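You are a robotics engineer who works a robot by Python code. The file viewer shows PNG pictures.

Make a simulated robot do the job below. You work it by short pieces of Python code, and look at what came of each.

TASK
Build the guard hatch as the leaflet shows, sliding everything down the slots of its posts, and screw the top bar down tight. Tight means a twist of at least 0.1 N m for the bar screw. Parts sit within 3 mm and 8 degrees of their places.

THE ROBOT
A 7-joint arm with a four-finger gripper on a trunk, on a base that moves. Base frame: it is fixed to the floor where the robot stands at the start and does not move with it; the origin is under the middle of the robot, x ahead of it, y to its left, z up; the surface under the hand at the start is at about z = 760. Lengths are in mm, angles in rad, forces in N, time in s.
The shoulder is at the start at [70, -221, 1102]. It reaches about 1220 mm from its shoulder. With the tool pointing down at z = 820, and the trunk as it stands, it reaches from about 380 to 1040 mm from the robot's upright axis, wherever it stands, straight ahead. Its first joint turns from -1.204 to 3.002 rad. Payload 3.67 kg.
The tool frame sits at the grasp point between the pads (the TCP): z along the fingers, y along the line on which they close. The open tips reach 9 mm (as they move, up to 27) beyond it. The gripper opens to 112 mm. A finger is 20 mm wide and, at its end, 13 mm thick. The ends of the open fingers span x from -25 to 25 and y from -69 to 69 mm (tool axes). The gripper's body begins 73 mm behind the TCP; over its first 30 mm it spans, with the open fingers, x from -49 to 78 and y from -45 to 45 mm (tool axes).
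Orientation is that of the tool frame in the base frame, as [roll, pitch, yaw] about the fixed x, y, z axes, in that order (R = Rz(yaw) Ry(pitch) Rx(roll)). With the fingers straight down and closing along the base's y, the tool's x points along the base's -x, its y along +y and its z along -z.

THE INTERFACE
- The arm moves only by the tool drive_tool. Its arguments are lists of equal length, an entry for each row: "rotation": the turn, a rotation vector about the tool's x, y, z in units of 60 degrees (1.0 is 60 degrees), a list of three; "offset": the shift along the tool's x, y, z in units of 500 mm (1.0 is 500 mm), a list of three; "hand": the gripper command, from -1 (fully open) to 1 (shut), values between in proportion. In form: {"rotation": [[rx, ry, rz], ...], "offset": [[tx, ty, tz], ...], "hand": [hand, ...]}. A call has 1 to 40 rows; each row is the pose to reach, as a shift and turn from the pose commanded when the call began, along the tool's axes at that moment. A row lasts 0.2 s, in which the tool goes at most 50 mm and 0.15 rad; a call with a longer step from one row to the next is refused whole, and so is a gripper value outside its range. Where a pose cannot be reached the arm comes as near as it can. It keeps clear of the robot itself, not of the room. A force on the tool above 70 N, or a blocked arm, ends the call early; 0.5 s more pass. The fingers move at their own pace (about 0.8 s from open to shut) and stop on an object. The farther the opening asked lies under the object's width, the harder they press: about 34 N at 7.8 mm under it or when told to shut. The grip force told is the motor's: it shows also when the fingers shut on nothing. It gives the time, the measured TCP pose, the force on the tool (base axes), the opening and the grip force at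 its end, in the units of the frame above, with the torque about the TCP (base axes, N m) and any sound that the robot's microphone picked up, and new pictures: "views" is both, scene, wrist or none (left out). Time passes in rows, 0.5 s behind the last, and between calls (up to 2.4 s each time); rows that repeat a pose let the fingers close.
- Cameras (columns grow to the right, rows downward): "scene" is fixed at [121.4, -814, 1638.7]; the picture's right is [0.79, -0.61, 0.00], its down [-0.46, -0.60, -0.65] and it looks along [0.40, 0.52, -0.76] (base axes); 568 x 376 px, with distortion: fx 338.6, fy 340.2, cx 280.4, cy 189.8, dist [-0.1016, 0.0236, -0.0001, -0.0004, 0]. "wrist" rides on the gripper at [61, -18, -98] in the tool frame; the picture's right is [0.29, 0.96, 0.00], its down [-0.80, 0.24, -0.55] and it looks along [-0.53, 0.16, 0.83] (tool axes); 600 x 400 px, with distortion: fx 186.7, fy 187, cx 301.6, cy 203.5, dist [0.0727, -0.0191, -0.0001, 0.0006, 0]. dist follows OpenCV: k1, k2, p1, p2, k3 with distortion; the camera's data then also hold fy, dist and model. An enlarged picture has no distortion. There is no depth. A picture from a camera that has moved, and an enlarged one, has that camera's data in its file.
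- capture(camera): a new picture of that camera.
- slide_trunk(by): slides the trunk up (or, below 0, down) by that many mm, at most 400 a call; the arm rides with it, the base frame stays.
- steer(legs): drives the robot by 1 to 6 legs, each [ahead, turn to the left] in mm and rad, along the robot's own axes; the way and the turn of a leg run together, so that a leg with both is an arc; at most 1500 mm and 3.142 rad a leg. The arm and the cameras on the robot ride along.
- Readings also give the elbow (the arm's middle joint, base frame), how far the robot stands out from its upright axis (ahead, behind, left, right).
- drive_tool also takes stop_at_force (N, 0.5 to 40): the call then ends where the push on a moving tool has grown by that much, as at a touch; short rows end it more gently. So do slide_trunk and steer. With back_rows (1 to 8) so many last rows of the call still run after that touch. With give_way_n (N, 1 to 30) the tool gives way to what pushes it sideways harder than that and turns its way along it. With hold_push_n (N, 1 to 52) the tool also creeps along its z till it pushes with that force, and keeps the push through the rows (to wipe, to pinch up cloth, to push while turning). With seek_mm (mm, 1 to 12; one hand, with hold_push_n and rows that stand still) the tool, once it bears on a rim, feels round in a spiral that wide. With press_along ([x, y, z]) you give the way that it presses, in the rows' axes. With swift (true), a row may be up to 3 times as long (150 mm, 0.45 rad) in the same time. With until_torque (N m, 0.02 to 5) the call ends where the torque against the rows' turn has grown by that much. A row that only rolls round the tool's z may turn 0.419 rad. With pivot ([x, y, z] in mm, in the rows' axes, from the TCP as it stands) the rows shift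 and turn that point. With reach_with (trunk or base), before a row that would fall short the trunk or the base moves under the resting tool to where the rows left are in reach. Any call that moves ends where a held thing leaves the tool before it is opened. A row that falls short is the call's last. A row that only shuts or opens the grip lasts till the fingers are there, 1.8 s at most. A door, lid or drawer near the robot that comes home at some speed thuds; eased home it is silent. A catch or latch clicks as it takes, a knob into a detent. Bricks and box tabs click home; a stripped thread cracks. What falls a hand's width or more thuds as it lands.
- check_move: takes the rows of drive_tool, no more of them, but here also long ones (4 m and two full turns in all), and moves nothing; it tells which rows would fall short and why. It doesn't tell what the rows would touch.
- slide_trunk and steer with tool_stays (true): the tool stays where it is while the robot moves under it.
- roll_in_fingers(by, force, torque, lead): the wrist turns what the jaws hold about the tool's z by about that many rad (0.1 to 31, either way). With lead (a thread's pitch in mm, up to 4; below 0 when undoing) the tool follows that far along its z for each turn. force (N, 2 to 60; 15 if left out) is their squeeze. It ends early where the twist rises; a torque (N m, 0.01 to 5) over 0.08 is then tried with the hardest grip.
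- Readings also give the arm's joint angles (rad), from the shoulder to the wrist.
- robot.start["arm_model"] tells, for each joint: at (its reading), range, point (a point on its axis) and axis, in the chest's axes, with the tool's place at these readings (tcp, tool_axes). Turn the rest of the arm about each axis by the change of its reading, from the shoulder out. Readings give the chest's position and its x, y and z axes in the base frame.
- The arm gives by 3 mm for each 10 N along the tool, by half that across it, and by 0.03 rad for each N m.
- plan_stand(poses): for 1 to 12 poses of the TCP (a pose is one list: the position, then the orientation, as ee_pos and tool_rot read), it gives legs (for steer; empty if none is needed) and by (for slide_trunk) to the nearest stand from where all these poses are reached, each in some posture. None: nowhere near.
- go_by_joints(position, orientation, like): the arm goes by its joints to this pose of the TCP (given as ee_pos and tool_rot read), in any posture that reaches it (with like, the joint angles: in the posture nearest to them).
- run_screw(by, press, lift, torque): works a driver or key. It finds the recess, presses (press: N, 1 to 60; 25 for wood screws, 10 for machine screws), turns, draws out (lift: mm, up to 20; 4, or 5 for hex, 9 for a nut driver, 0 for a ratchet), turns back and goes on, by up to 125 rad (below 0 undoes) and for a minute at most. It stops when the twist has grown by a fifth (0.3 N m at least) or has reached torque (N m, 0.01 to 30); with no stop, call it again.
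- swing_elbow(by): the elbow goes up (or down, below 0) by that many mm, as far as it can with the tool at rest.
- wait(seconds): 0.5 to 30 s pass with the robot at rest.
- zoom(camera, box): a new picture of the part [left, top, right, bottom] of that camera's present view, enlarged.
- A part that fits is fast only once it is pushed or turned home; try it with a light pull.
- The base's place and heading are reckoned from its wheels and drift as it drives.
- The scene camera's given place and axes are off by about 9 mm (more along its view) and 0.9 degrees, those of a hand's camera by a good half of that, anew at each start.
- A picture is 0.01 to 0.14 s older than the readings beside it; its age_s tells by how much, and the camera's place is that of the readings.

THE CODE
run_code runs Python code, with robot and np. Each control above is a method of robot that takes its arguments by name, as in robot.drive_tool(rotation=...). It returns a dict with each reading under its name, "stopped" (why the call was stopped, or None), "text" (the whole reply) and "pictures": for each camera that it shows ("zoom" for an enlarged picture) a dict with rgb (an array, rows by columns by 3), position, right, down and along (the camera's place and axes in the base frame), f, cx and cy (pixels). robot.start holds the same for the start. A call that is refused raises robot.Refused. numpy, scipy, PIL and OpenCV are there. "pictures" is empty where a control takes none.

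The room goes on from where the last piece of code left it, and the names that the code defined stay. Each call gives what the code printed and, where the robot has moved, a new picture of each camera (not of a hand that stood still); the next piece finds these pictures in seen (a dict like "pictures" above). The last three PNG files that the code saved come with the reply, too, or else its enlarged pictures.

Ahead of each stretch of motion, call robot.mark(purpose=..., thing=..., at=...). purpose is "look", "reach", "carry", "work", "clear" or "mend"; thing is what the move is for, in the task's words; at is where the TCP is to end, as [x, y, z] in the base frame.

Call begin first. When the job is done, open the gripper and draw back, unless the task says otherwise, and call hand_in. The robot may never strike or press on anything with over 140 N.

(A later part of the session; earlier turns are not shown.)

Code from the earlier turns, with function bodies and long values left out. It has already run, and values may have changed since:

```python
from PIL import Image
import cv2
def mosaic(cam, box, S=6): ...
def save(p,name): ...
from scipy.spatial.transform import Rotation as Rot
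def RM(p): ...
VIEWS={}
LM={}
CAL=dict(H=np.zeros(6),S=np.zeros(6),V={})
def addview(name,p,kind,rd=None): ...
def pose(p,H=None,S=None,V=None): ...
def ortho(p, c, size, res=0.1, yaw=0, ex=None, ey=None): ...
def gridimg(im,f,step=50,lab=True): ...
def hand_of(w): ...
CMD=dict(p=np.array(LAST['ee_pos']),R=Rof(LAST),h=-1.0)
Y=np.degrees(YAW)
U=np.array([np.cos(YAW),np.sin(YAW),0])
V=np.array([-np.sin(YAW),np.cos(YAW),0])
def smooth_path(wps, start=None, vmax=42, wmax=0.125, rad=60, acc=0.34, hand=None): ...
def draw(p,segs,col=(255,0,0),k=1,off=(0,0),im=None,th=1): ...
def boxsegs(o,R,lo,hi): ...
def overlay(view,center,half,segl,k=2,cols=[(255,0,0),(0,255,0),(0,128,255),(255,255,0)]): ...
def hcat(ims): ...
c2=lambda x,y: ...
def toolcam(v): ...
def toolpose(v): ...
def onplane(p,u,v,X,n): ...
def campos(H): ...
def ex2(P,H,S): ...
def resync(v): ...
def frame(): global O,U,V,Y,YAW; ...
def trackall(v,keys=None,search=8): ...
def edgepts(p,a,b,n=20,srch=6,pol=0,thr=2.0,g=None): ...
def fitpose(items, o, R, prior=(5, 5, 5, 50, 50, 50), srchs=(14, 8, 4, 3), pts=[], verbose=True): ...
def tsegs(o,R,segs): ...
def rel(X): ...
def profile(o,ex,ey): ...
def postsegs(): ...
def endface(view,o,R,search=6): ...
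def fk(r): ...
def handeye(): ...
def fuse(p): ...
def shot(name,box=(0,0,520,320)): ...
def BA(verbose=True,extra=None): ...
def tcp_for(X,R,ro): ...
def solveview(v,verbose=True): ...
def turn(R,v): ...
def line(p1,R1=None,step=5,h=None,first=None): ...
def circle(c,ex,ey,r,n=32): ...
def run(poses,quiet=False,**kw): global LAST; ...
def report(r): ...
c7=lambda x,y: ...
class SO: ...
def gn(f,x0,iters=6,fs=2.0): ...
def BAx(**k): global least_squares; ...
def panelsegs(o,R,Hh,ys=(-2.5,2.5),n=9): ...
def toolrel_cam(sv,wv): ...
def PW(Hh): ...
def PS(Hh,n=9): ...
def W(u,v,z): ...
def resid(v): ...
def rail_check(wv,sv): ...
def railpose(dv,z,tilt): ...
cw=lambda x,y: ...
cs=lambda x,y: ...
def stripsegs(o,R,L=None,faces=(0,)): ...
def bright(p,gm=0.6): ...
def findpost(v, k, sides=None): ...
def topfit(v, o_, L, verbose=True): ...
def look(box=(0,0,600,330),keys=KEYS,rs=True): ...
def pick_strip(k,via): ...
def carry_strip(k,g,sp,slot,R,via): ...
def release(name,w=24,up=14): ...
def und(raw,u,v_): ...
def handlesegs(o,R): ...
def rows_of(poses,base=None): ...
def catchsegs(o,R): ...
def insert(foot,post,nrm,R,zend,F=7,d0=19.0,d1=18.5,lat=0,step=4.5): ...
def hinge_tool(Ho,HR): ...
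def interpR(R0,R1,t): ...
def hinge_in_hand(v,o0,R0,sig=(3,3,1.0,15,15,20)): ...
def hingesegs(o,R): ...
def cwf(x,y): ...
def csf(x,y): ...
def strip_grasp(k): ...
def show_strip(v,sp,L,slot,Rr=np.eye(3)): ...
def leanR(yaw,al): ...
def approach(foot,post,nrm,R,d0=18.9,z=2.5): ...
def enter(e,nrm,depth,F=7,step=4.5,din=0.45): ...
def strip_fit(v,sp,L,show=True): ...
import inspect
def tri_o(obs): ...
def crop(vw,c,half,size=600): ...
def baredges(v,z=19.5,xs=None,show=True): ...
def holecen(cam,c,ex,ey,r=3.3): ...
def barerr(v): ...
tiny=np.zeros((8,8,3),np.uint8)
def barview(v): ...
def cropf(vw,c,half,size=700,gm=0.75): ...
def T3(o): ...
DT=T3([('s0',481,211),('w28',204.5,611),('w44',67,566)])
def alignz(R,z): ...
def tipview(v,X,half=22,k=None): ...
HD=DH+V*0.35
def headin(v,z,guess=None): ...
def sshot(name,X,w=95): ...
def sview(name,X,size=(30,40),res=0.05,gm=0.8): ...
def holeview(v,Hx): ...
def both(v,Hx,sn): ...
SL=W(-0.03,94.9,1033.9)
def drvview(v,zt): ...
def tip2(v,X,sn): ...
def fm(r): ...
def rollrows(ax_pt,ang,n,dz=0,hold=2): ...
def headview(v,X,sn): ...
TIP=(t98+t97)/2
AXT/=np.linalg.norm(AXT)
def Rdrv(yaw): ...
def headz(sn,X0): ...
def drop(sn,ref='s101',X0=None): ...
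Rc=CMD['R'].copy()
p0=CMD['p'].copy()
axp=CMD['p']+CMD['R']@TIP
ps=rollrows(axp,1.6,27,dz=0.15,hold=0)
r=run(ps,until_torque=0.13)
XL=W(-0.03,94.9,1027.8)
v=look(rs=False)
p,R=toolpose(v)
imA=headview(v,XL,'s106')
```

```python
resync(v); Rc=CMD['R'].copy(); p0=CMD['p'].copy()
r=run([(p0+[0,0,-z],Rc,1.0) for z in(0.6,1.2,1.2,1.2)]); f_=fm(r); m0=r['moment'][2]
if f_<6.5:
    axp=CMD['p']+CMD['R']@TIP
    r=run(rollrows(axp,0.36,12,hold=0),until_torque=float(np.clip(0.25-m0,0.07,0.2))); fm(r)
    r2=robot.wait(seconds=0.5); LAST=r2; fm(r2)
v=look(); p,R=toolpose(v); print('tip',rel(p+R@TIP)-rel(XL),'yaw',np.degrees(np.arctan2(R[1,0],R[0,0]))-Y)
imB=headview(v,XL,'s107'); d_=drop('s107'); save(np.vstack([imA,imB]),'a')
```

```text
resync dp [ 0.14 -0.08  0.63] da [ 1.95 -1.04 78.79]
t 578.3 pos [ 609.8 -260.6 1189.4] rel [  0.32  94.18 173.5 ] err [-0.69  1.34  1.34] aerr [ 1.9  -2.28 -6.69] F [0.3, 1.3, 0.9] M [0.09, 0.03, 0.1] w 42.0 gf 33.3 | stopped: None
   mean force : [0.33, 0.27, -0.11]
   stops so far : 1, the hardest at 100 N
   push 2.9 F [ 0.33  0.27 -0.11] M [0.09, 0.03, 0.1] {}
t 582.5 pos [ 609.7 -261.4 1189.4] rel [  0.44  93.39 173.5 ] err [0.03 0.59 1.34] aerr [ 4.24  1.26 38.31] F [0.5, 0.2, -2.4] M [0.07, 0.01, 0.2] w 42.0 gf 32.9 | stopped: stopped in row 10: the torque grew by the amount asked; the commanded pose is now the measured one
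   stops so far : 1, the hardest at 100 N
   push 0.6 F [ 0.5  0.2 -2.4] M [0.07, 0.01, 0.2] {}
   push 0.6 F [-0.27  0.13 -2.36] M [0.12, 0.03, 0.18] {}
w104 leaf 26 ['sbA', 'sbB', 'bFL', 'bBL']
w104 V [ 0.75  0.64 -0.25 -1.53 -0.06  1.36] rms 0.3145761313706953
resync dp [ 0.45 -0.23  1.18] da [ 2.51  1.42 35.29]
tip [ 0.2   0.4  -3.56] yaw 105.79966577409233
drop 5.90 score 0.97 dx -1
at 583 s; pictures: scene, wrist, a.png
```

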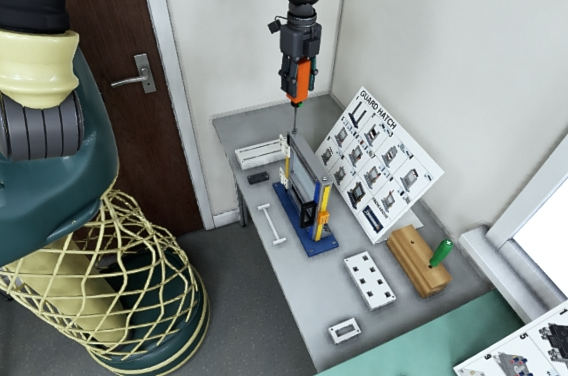

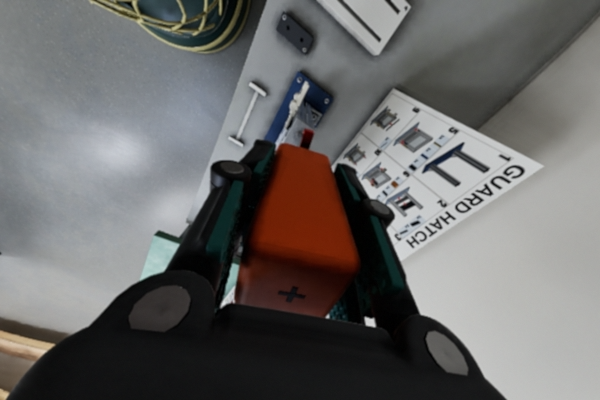

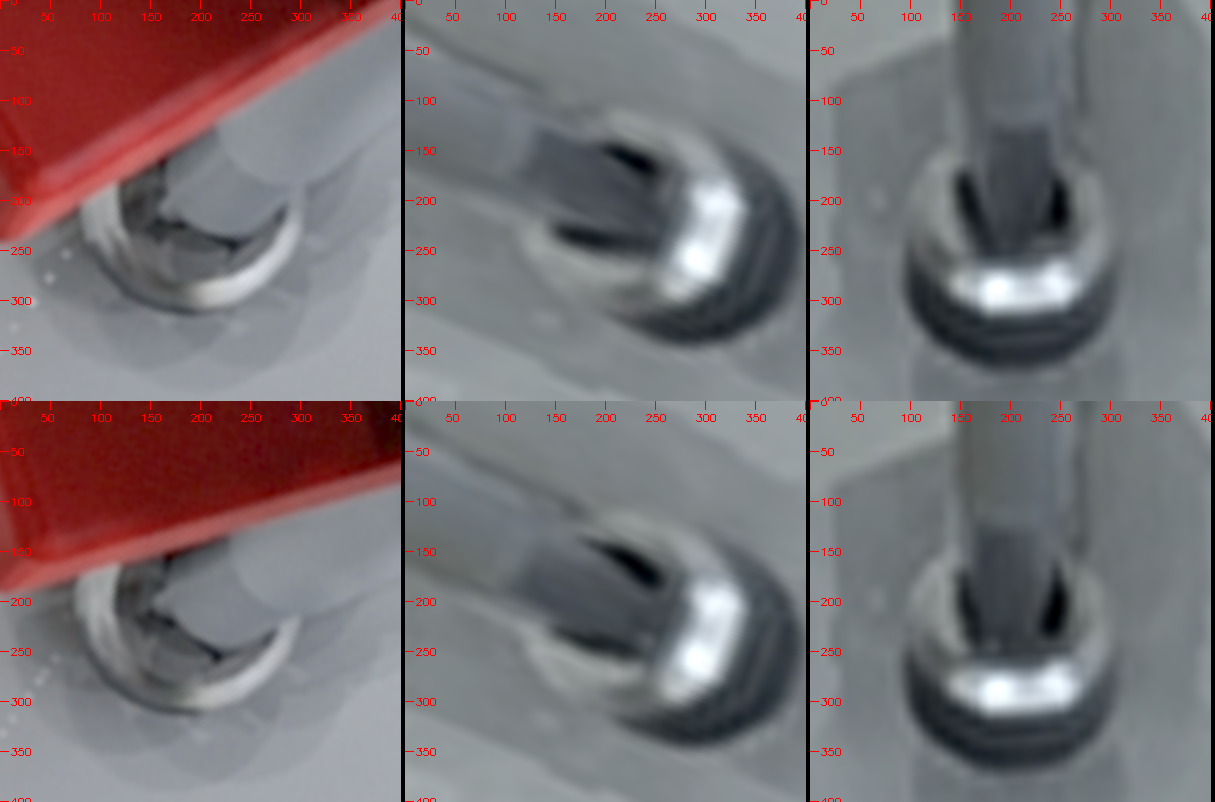

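```python
RH=Rdrv(180); T=HD+[0,0,6]-RH@TIP
robot.mark(purpose='carry',thing='electric driver',at=T.tolist())
p0,R0=CMD['p'].copy(),CMD['R'].copy(); Rb=Rot.from_rotvec([0,0,0.06]).as_matrix()@R0
pre=[(p0,Rb,1.0),(p0+[0,0,4],Rb,1.0)]
ps=pre+smooth_path([(p0+[0,0,50],Rb,1.0),(W(190,-215,1225),RH,1.0),(T+[0,0,90],RH,1.0),(T,RH,1.0)],start=pre[-1],rad=[22,70,25])
t_=robot.check_move(**rows_of(ps))['text']; print(t_,len(ps)); assert 'every row' in t_
r=run(ps)
v=look(); p,R=toolpose(v); print('tip',rel(p+R@TIP)-rel(HD),R@AXT)
sshot('s108',HD)
save(hcat([overlay(bright('s108',0.8),HD+[0,0,5],25,[circle(p+R@TIP,U,V,1),circle(HD,U,V,5.3)],6),overlay(bright(v,0.8),HD,18,[circle(p+R@TIP,U,V,1),circle(HD,U,V,5.3)],4)]),'a')
```

```text
every row is in reach 21
t 588.3 pos [ 740.4 -648.2  998.9] rel [ 229.43 -244.64  -17.  ] err [-0.99  3.43 -1.12] aerr [-3.67  1.46 -9.03] F [0.1, -0.4, -3.1] M [0.01, 0.0, 0.02] w 42.0 gf 33.1 | stopped: None
   stops so far : 1, the hardest at 100 N
w105 leaf 0 []
w105 V [0. 0. 0. 0. 0. 0.] rms None
resync dp [-104.51   95.01   36.24] da [932.61 950.42 284.01]
tip [-276.41  116.44  168.14] [-0.8   0.55 -0.24]
at 588 s; pictures: scene, wrist
```

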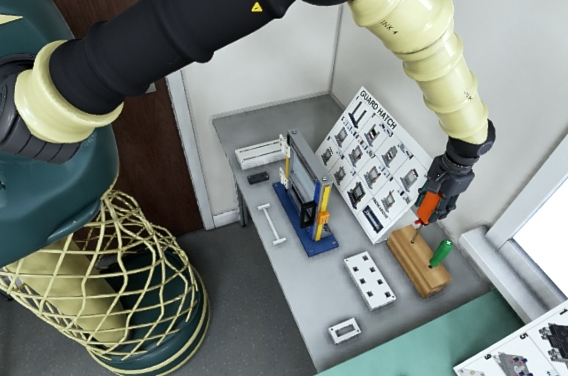

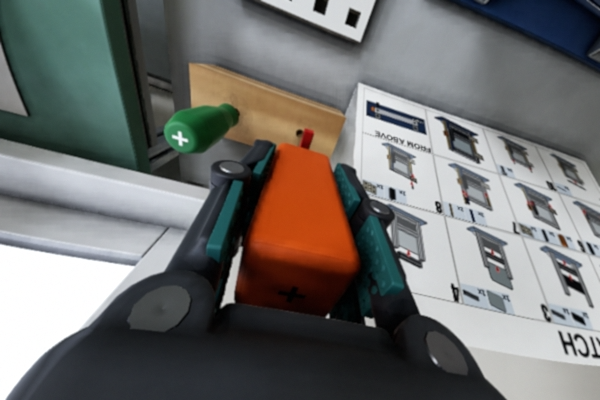

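```python
RST=RH.copy(); CMD.update(p=T.copy(),R=RST.copy())
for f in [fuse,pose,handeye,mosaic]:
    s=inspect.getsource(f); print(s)
import re
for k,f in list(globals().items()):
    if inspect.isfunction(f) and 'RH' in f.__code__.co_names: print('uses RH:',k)
```

```text
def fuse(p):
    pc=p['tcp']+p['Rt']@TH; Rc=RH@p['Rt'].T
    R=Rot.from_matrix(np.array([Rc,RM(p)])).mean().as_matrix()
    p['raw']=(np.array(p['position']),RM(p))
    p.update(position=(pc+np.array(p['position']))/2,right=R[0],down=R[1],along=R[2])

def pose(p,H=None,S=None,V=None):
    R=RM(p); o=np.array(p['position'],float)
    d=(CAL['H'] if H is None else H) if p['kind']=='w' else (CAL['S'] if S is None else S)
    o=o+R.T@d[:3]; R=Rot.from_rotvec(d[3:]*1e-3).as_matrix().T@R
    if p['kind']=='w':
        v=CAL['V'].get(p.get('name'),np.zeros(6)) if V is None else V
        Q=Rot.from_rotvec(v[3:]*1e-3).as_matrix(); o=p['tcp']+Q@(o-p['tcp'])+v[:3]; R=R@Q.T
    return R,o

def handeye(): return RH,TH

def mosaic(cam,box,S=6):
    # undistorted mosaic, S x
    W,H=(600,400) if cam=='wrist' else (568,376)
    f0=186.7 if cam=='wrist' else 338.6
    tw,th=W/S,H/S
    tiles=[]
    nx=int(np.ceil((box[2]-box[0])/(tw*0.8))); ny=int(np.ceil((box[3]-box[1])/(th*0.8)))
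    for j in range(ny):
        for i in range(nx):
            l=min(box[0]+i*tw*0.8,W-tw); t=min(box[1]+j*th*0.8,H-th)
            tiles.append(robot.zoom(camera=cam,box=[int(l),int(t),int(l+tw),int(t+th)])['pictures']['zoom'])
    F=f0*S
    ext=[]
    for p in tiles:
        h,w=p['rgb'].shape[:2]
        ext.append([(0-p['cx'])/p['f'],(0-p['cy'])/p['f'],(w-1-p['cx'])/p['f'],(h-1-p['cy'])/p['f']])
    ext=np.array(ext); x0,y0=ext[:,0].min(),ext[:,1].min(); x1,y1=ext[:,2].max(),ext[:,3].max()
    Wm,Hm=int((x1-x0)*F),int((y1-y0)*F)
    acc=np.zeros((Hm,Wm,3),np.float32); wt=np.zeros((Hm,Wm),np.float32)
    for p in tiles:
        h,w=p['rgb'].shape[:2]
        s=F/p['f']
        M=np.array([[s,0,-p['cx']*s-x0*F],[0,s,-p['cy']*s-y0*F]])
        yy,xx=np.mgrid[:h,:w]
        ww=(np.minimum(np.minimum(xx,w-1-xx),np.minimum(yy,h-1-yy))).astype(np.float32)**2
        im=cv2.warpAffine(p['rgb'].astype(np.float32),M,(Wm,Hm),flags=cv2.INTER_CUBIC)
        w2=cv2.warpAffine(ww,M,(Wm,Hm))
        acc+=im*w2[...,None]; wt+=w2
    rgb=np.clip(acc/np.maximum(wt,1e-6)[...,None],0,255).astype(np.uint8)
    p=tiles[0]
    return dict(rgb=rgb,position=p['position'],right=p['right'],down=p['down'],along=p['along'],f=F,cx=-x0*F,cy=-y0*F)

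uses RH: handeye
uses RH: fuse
at 588 s; pictures: none, as the robot has not moved
```

```python
def recov(vw):
    q=VIEWS[vw]; Rf=RM(q); Rr=q['raw'][1]; return Rf@Rr.T@Rf@q['Rt']
c_=[recov(x) for x in('w100','w94','w79','w63')]
print([np.round(Rot.from_matrix(a@c_[0].T).as_rotvec()*1e3,3) for a in c_]); RH=Rot.from_matrix(np.array(c_)).mean().as_matrix(); print(RH)
VIEWS.pop('w105',None); CAL['V'].pop('w105',None)
v=look(); p,R=toolpose(v); print('tip',rel(p+R@TIP)-rel(HD),R@AXT)
save(hcat([overlay(bright('s108',0.8),HD+[0,0,5],25,[circle(p+R@TIP,U,V,1),circle(HD,U,V,5.3)],6),overlay(bright(v,0.8),HD,18,[circle(p+R@TIP,U,V,1),circle(HD,U,V,5.3)],4)]),'a')
```

```text
[array([0., 0., 0.]), array([-0., -0.,  0.]), array([-0., -0.,  0.]), array([-0.,  0.,  0.])]
[[ 0.29  0.96 -0.  ]
 [-0.8   0.24 -0.55]
 [-0.53  0.16  0.83]]
w106 leaf 39 []
w106 V [-0.15 -0.55  0.1  -0.3  -0.53  1.18] rms 0.43574767135582937
resync dp [-0.28  1.87 -0.1 ] da [-4.03  0.67 -7.35]
tip [-0.7   1.07  5.9 ] [-0. -0. -1.]
at 588 s; pictures: a.png
```

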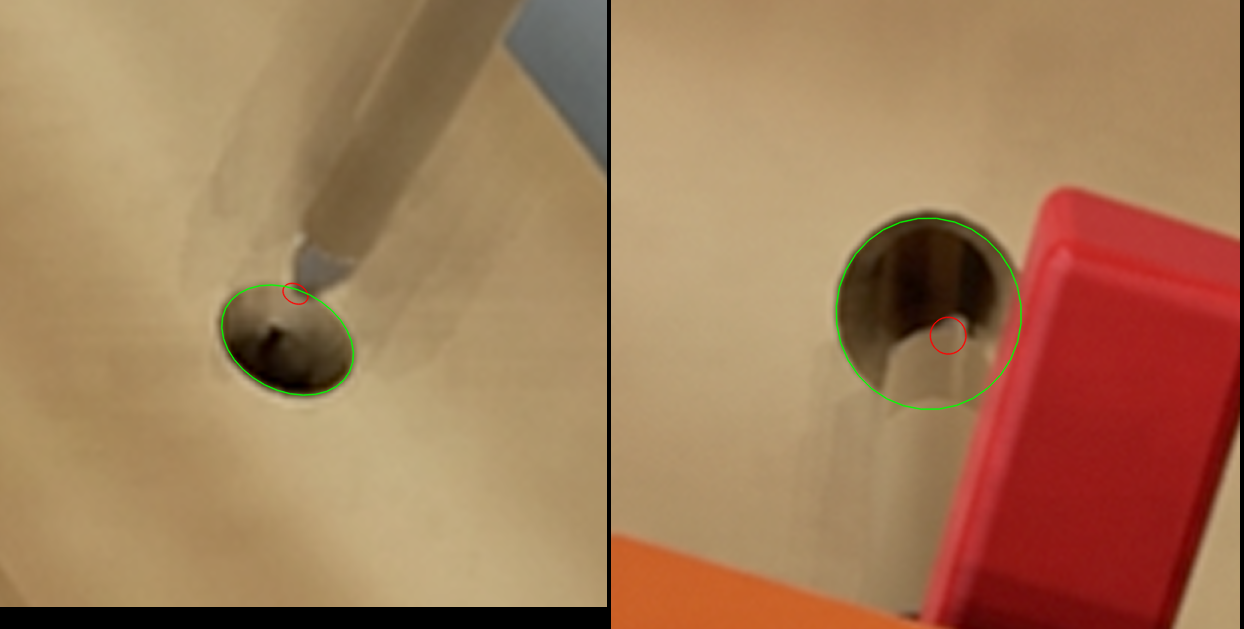

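```python
Rc=CMD['R'].copy(); p0=CMD['p']+U*0.4-V*1.0+[0,0,-3]; p1=np.r_[p0[:2],CMD['p'][2]-71.4]
ps=[(p0,Rc,1.0)]+line(p1+[0,0,3],Rc,step=5,first=p0)+line(p1,Rc,step=1.5,first=p1+[0,0,3])
r=run(ps,stop_at_force=7)
v=look(rs=False); p,R=toolpose(v); zt=(p+R@TIP)[2]; print('tip',rel(p+R@TIP),zt)
save(tiny,'a')
if zt<766:
    p1=CMD['p'].copy(); E=p1+[0,0,210]-U*110
    robot.mark(purpose='clear',thing='electric driver',at=E.tolist())
    pre=[(p1,Rc,hand_of(66))]*3
    ps=pre+smooth_path([(p1+[0,0,160],Rc,hand_of(66)),(E,Rc,-1.0)],start=pre[-1],rad=45)
    t_=robot.check_move(**rows_of(ps))['text']; assert 'every row' in t_,t_
    r=run(ps)
    v=look()
    addview('sF',mosaic('scene',(225,105,475,345)),'s')
    Image.fromarray(cv2.resize(bright('sF',0.8)['rgb'],None,fx=0.8,fy=0.8,interpolation=cv2.INTER_AREA)).save('a.png')
    Image.fromarray(cv2.resize(bright(v,0.8)['rgb'],None,fx=0.4,fy=0.4,interpolation=cv2.INTER_AREA)).save('b.png')
```

```text
t 592.2 pos [ 739.9 -650.5  928.7] rel [ 229.56 -246.99  -87.2 ] err [-1.33  0.33  0.18] aerr [ 2.29  0.24 -1.67] F [-0.6, 0.7, -4.1] M [-0.02, 0.0, -0.01] w 42.0 gf 32.9 | stopped: None
   stops so far : 1, the hardest at 100 N
w107 leaf 23 []
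w107 V [ 0.87  1.11  0.4  -4.16  0.9   1.  ] rms 0.5079007128030374
tip [ 230.   -247.27 -251.49] 764.4019407478297
t 595.5 pos [ 631.7 -623.3 1137.7] rel [ 118.02 -249.58  121.8 ] err [-3.5  -1.76 -0.82] aerr [ 5.86 -1.82 -0.63] F [0.0, -0.1, 0.3] M [-0.01, 0.03, -0.01] w 111.9 gf 0.0 | stopped: None
   stops so far : 1, the hardest at 100 N
w108 leaf 30 ['sbB', 'bBL', 'bFR', 'bBR', 'rackscr']
w108 V [ 0.42  1.5   0.92 -2.19 -2.22  0.57] rms 0.2282747039514295
resync dp [-1.6  -1.01  0.07] da [ 3.78 -3.73 -1.07]
at 596 s; pictures: scene, wrist, a.png, b.png
```

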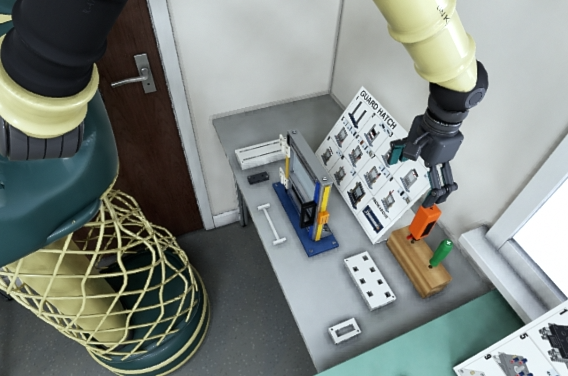

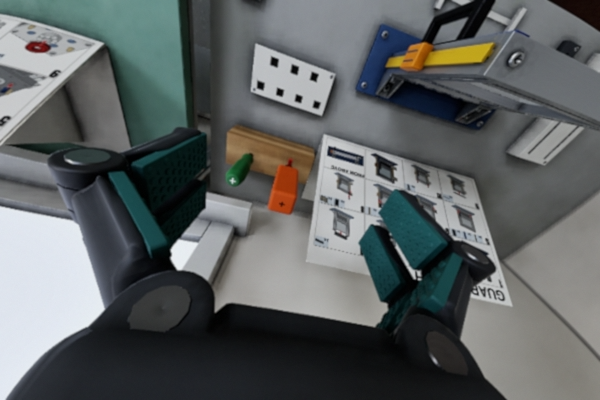

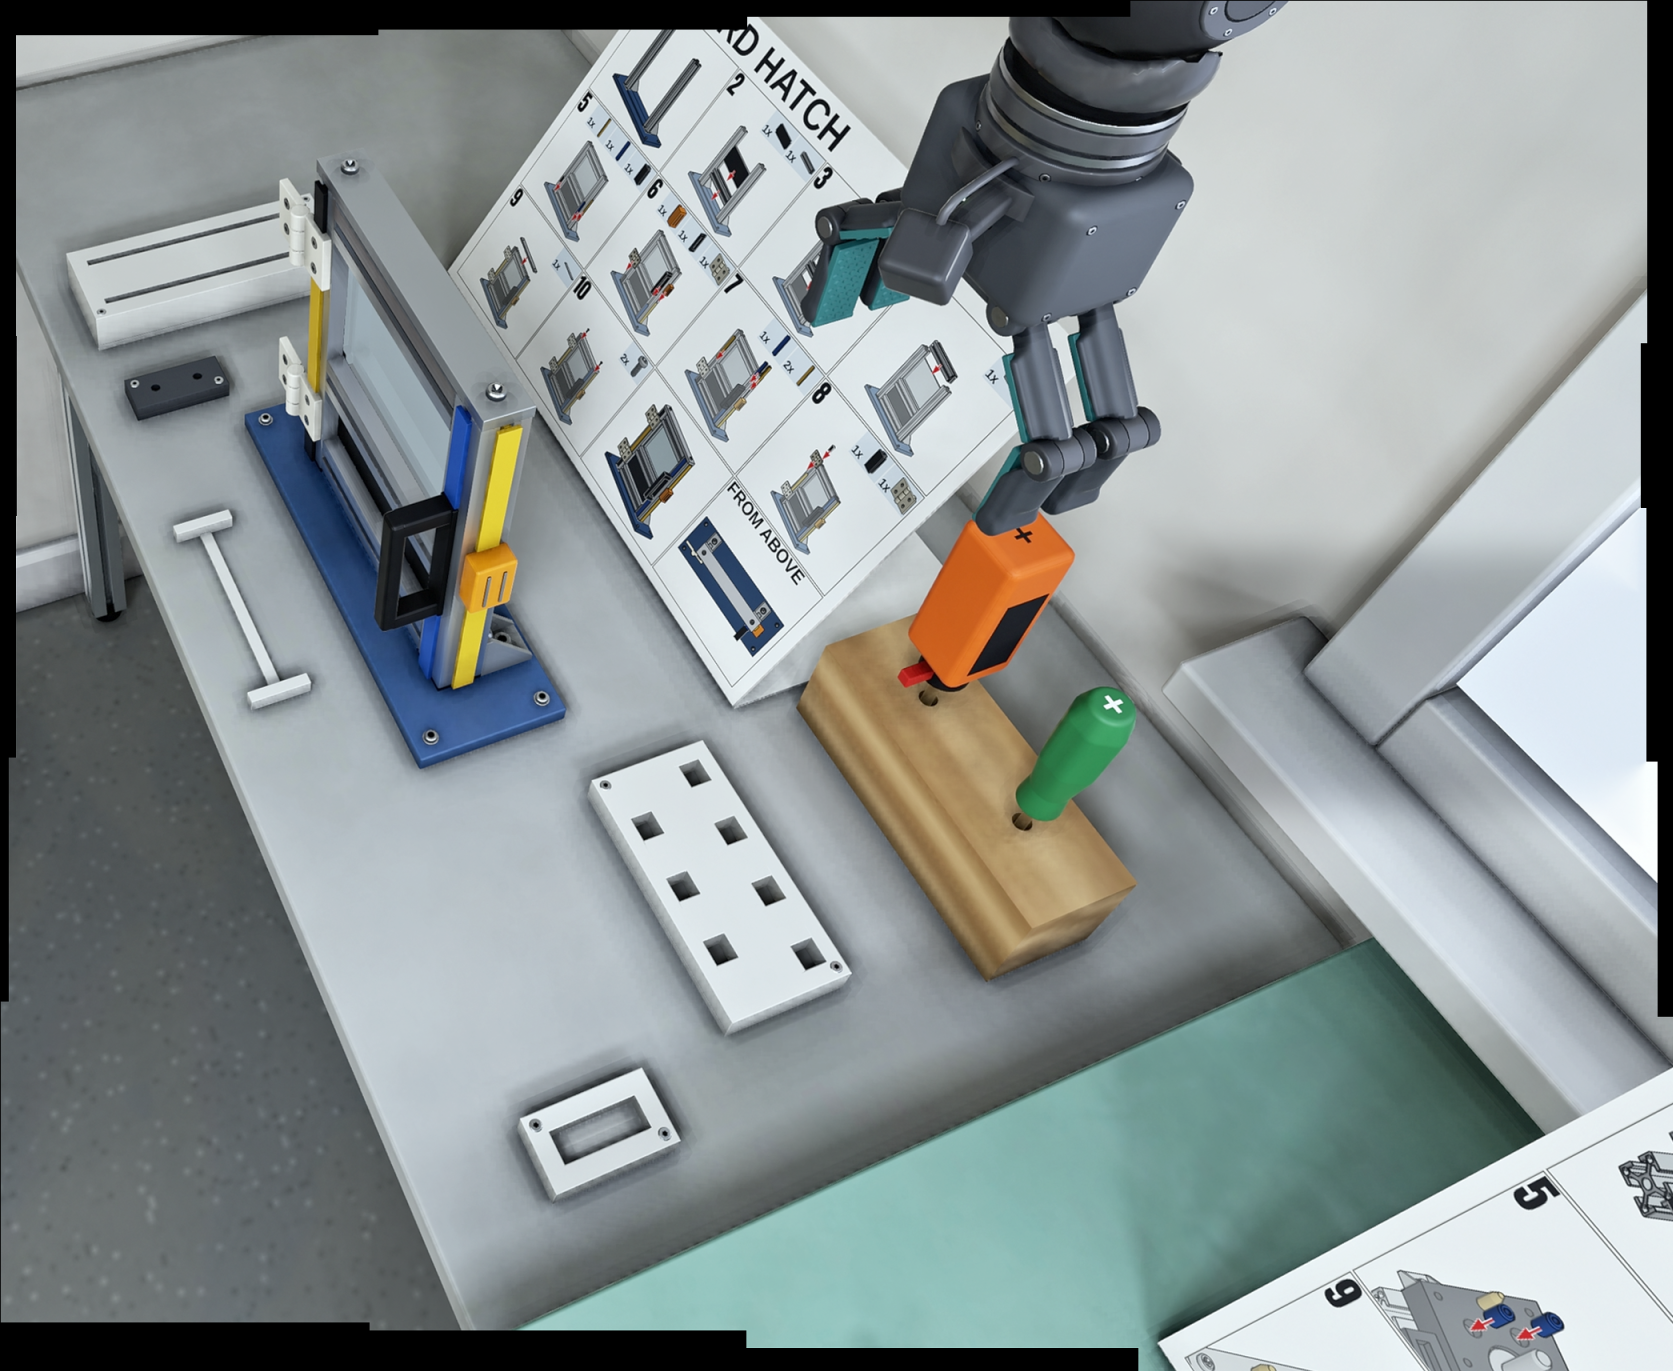

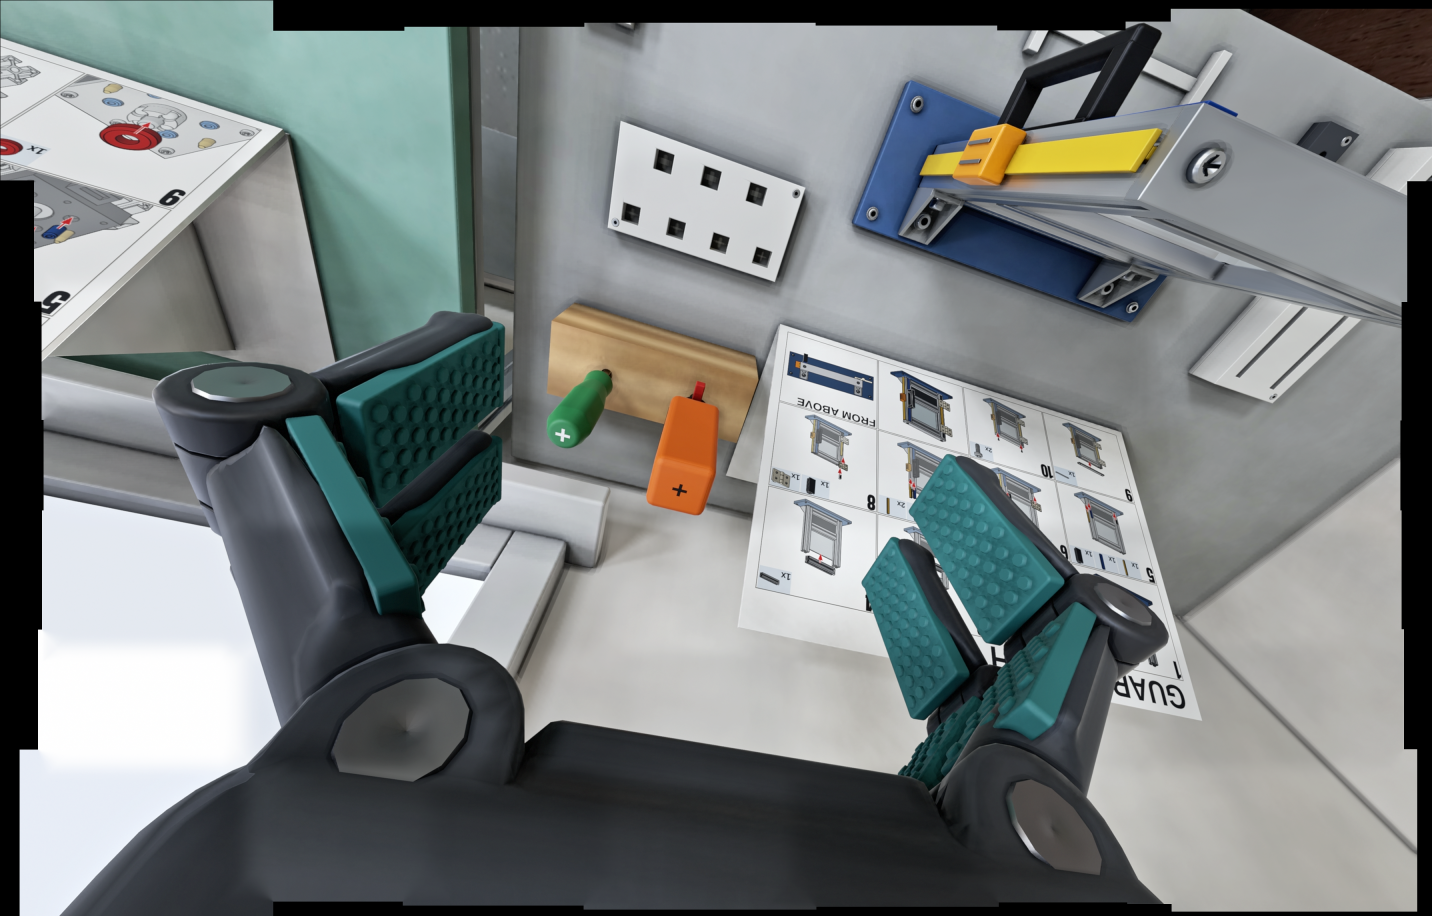

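```python
b=bright('sF',0.8)
ims=[]
for vv in (95,-95):
    im,f=ortho(b,W(0,vv,1023.9),(44,44),0.1,np.radians(Y)); cv2.rectangle(im,(70,70),(370,370),(255,0,0),1); cv2.circle(im,(220,220),54,(0,255,0),1); ims.append(im)
im,f=ortho(bright(v,0.8),W(0,-95,1023.9),(44,44),0.1,np.radians(Y)); cv2.rectangle(im,(70,70),(370,370),(255,0,0),1); cv2.circle(im,(220,220),54,(0,255,0),1); ims.append(im)
im,f=ortho(bright(v,0.8),DT,(44,44),0.1,np.radians(Y)); ims.append(gridimg(im,0))
save(hcat(ims),'a')
fr,f=ortho(b,W(-16,0,900),(340,300),0.4,ex=-V,ey=np.array([0,0,-1.]))
# leaflet's finished picture
Lp=np.array([LM[k] for k in LM if re.match(r'L\d+$',k)]); c_=Lp.mean(0); n_=np.linalg.svd(Lp-c_)[2][2]; ey=np.cross(n_,-V); ey*=-np.sign(ey[2]); 
cen=W(186,-22,815); cen=cen-n_*np.dot(cen-c_,n_)
lf,_=ortho(bright('w72',0.8),cen,(112,112),0.15,ex=-V,ey=ey)
save(hcat([fr,lf]),'b')
```

```text
at 596 s; pictures: a.png, b.png
```

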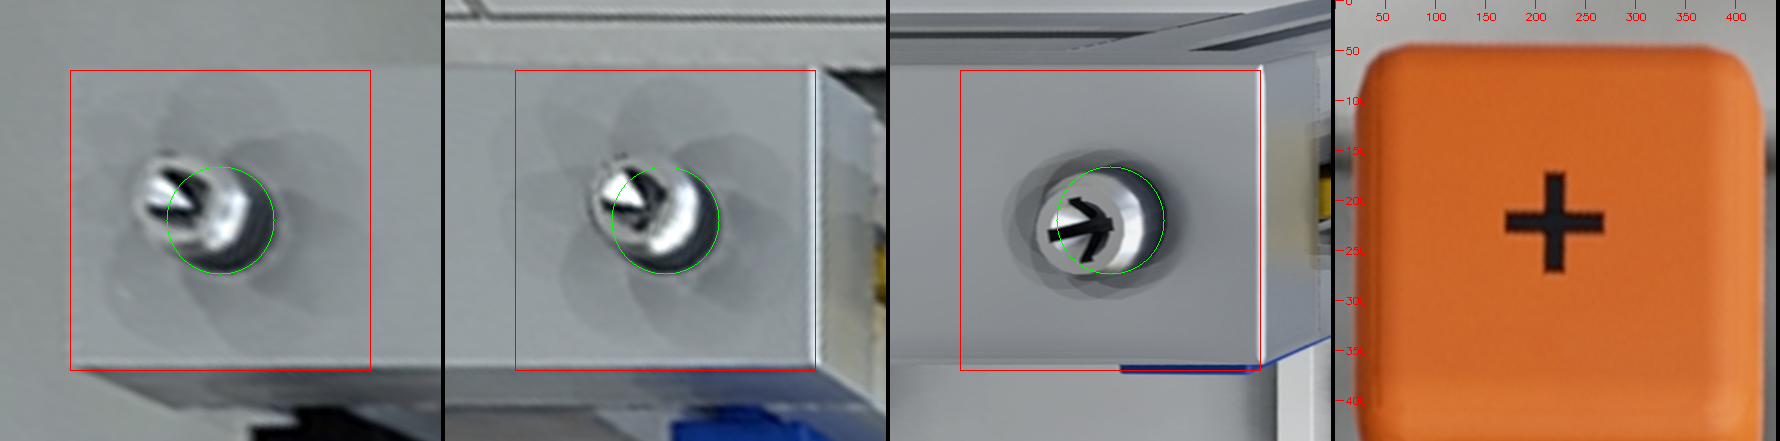

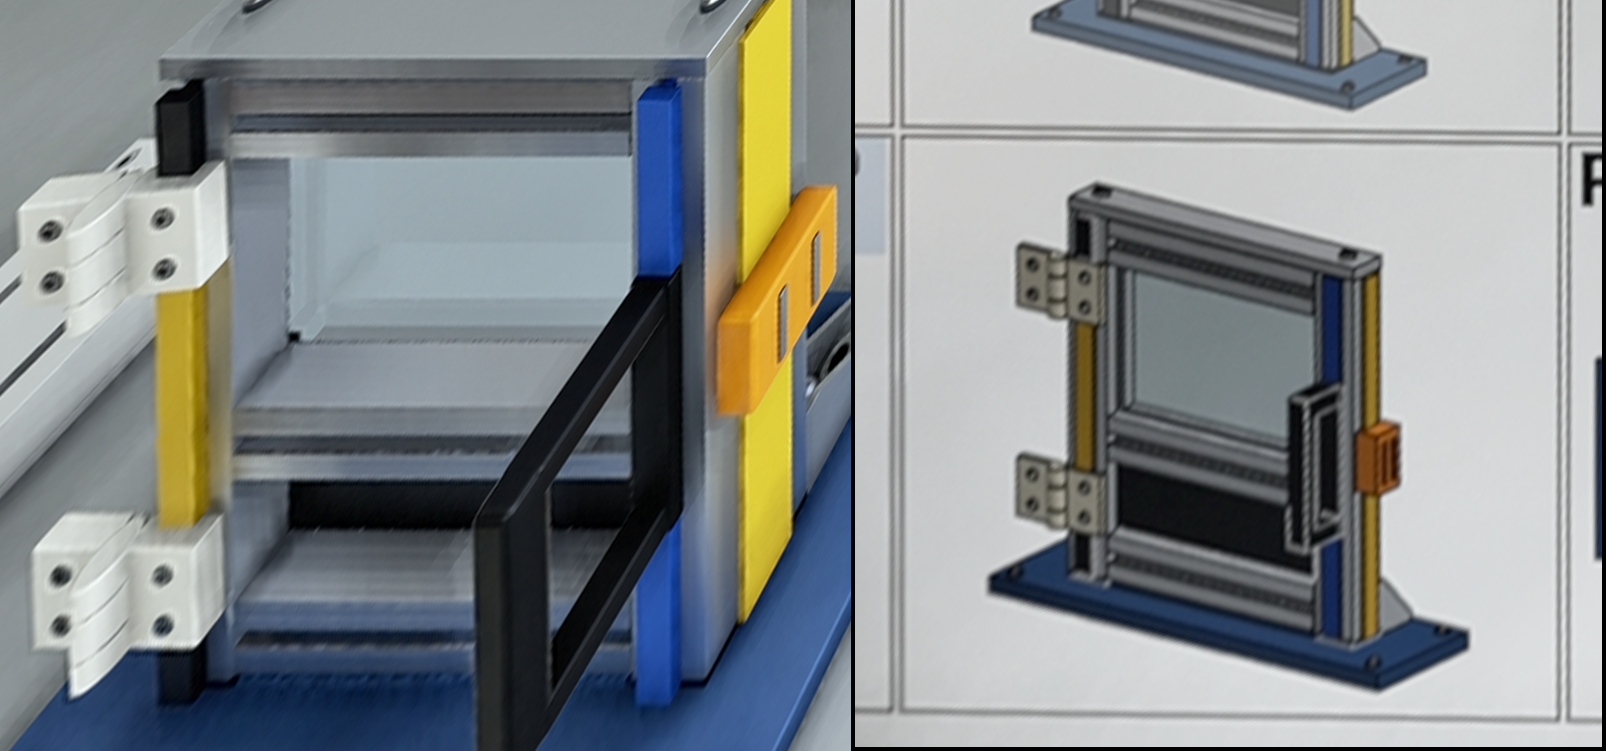

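Request:
hand_in()

```text
Handed in.
```

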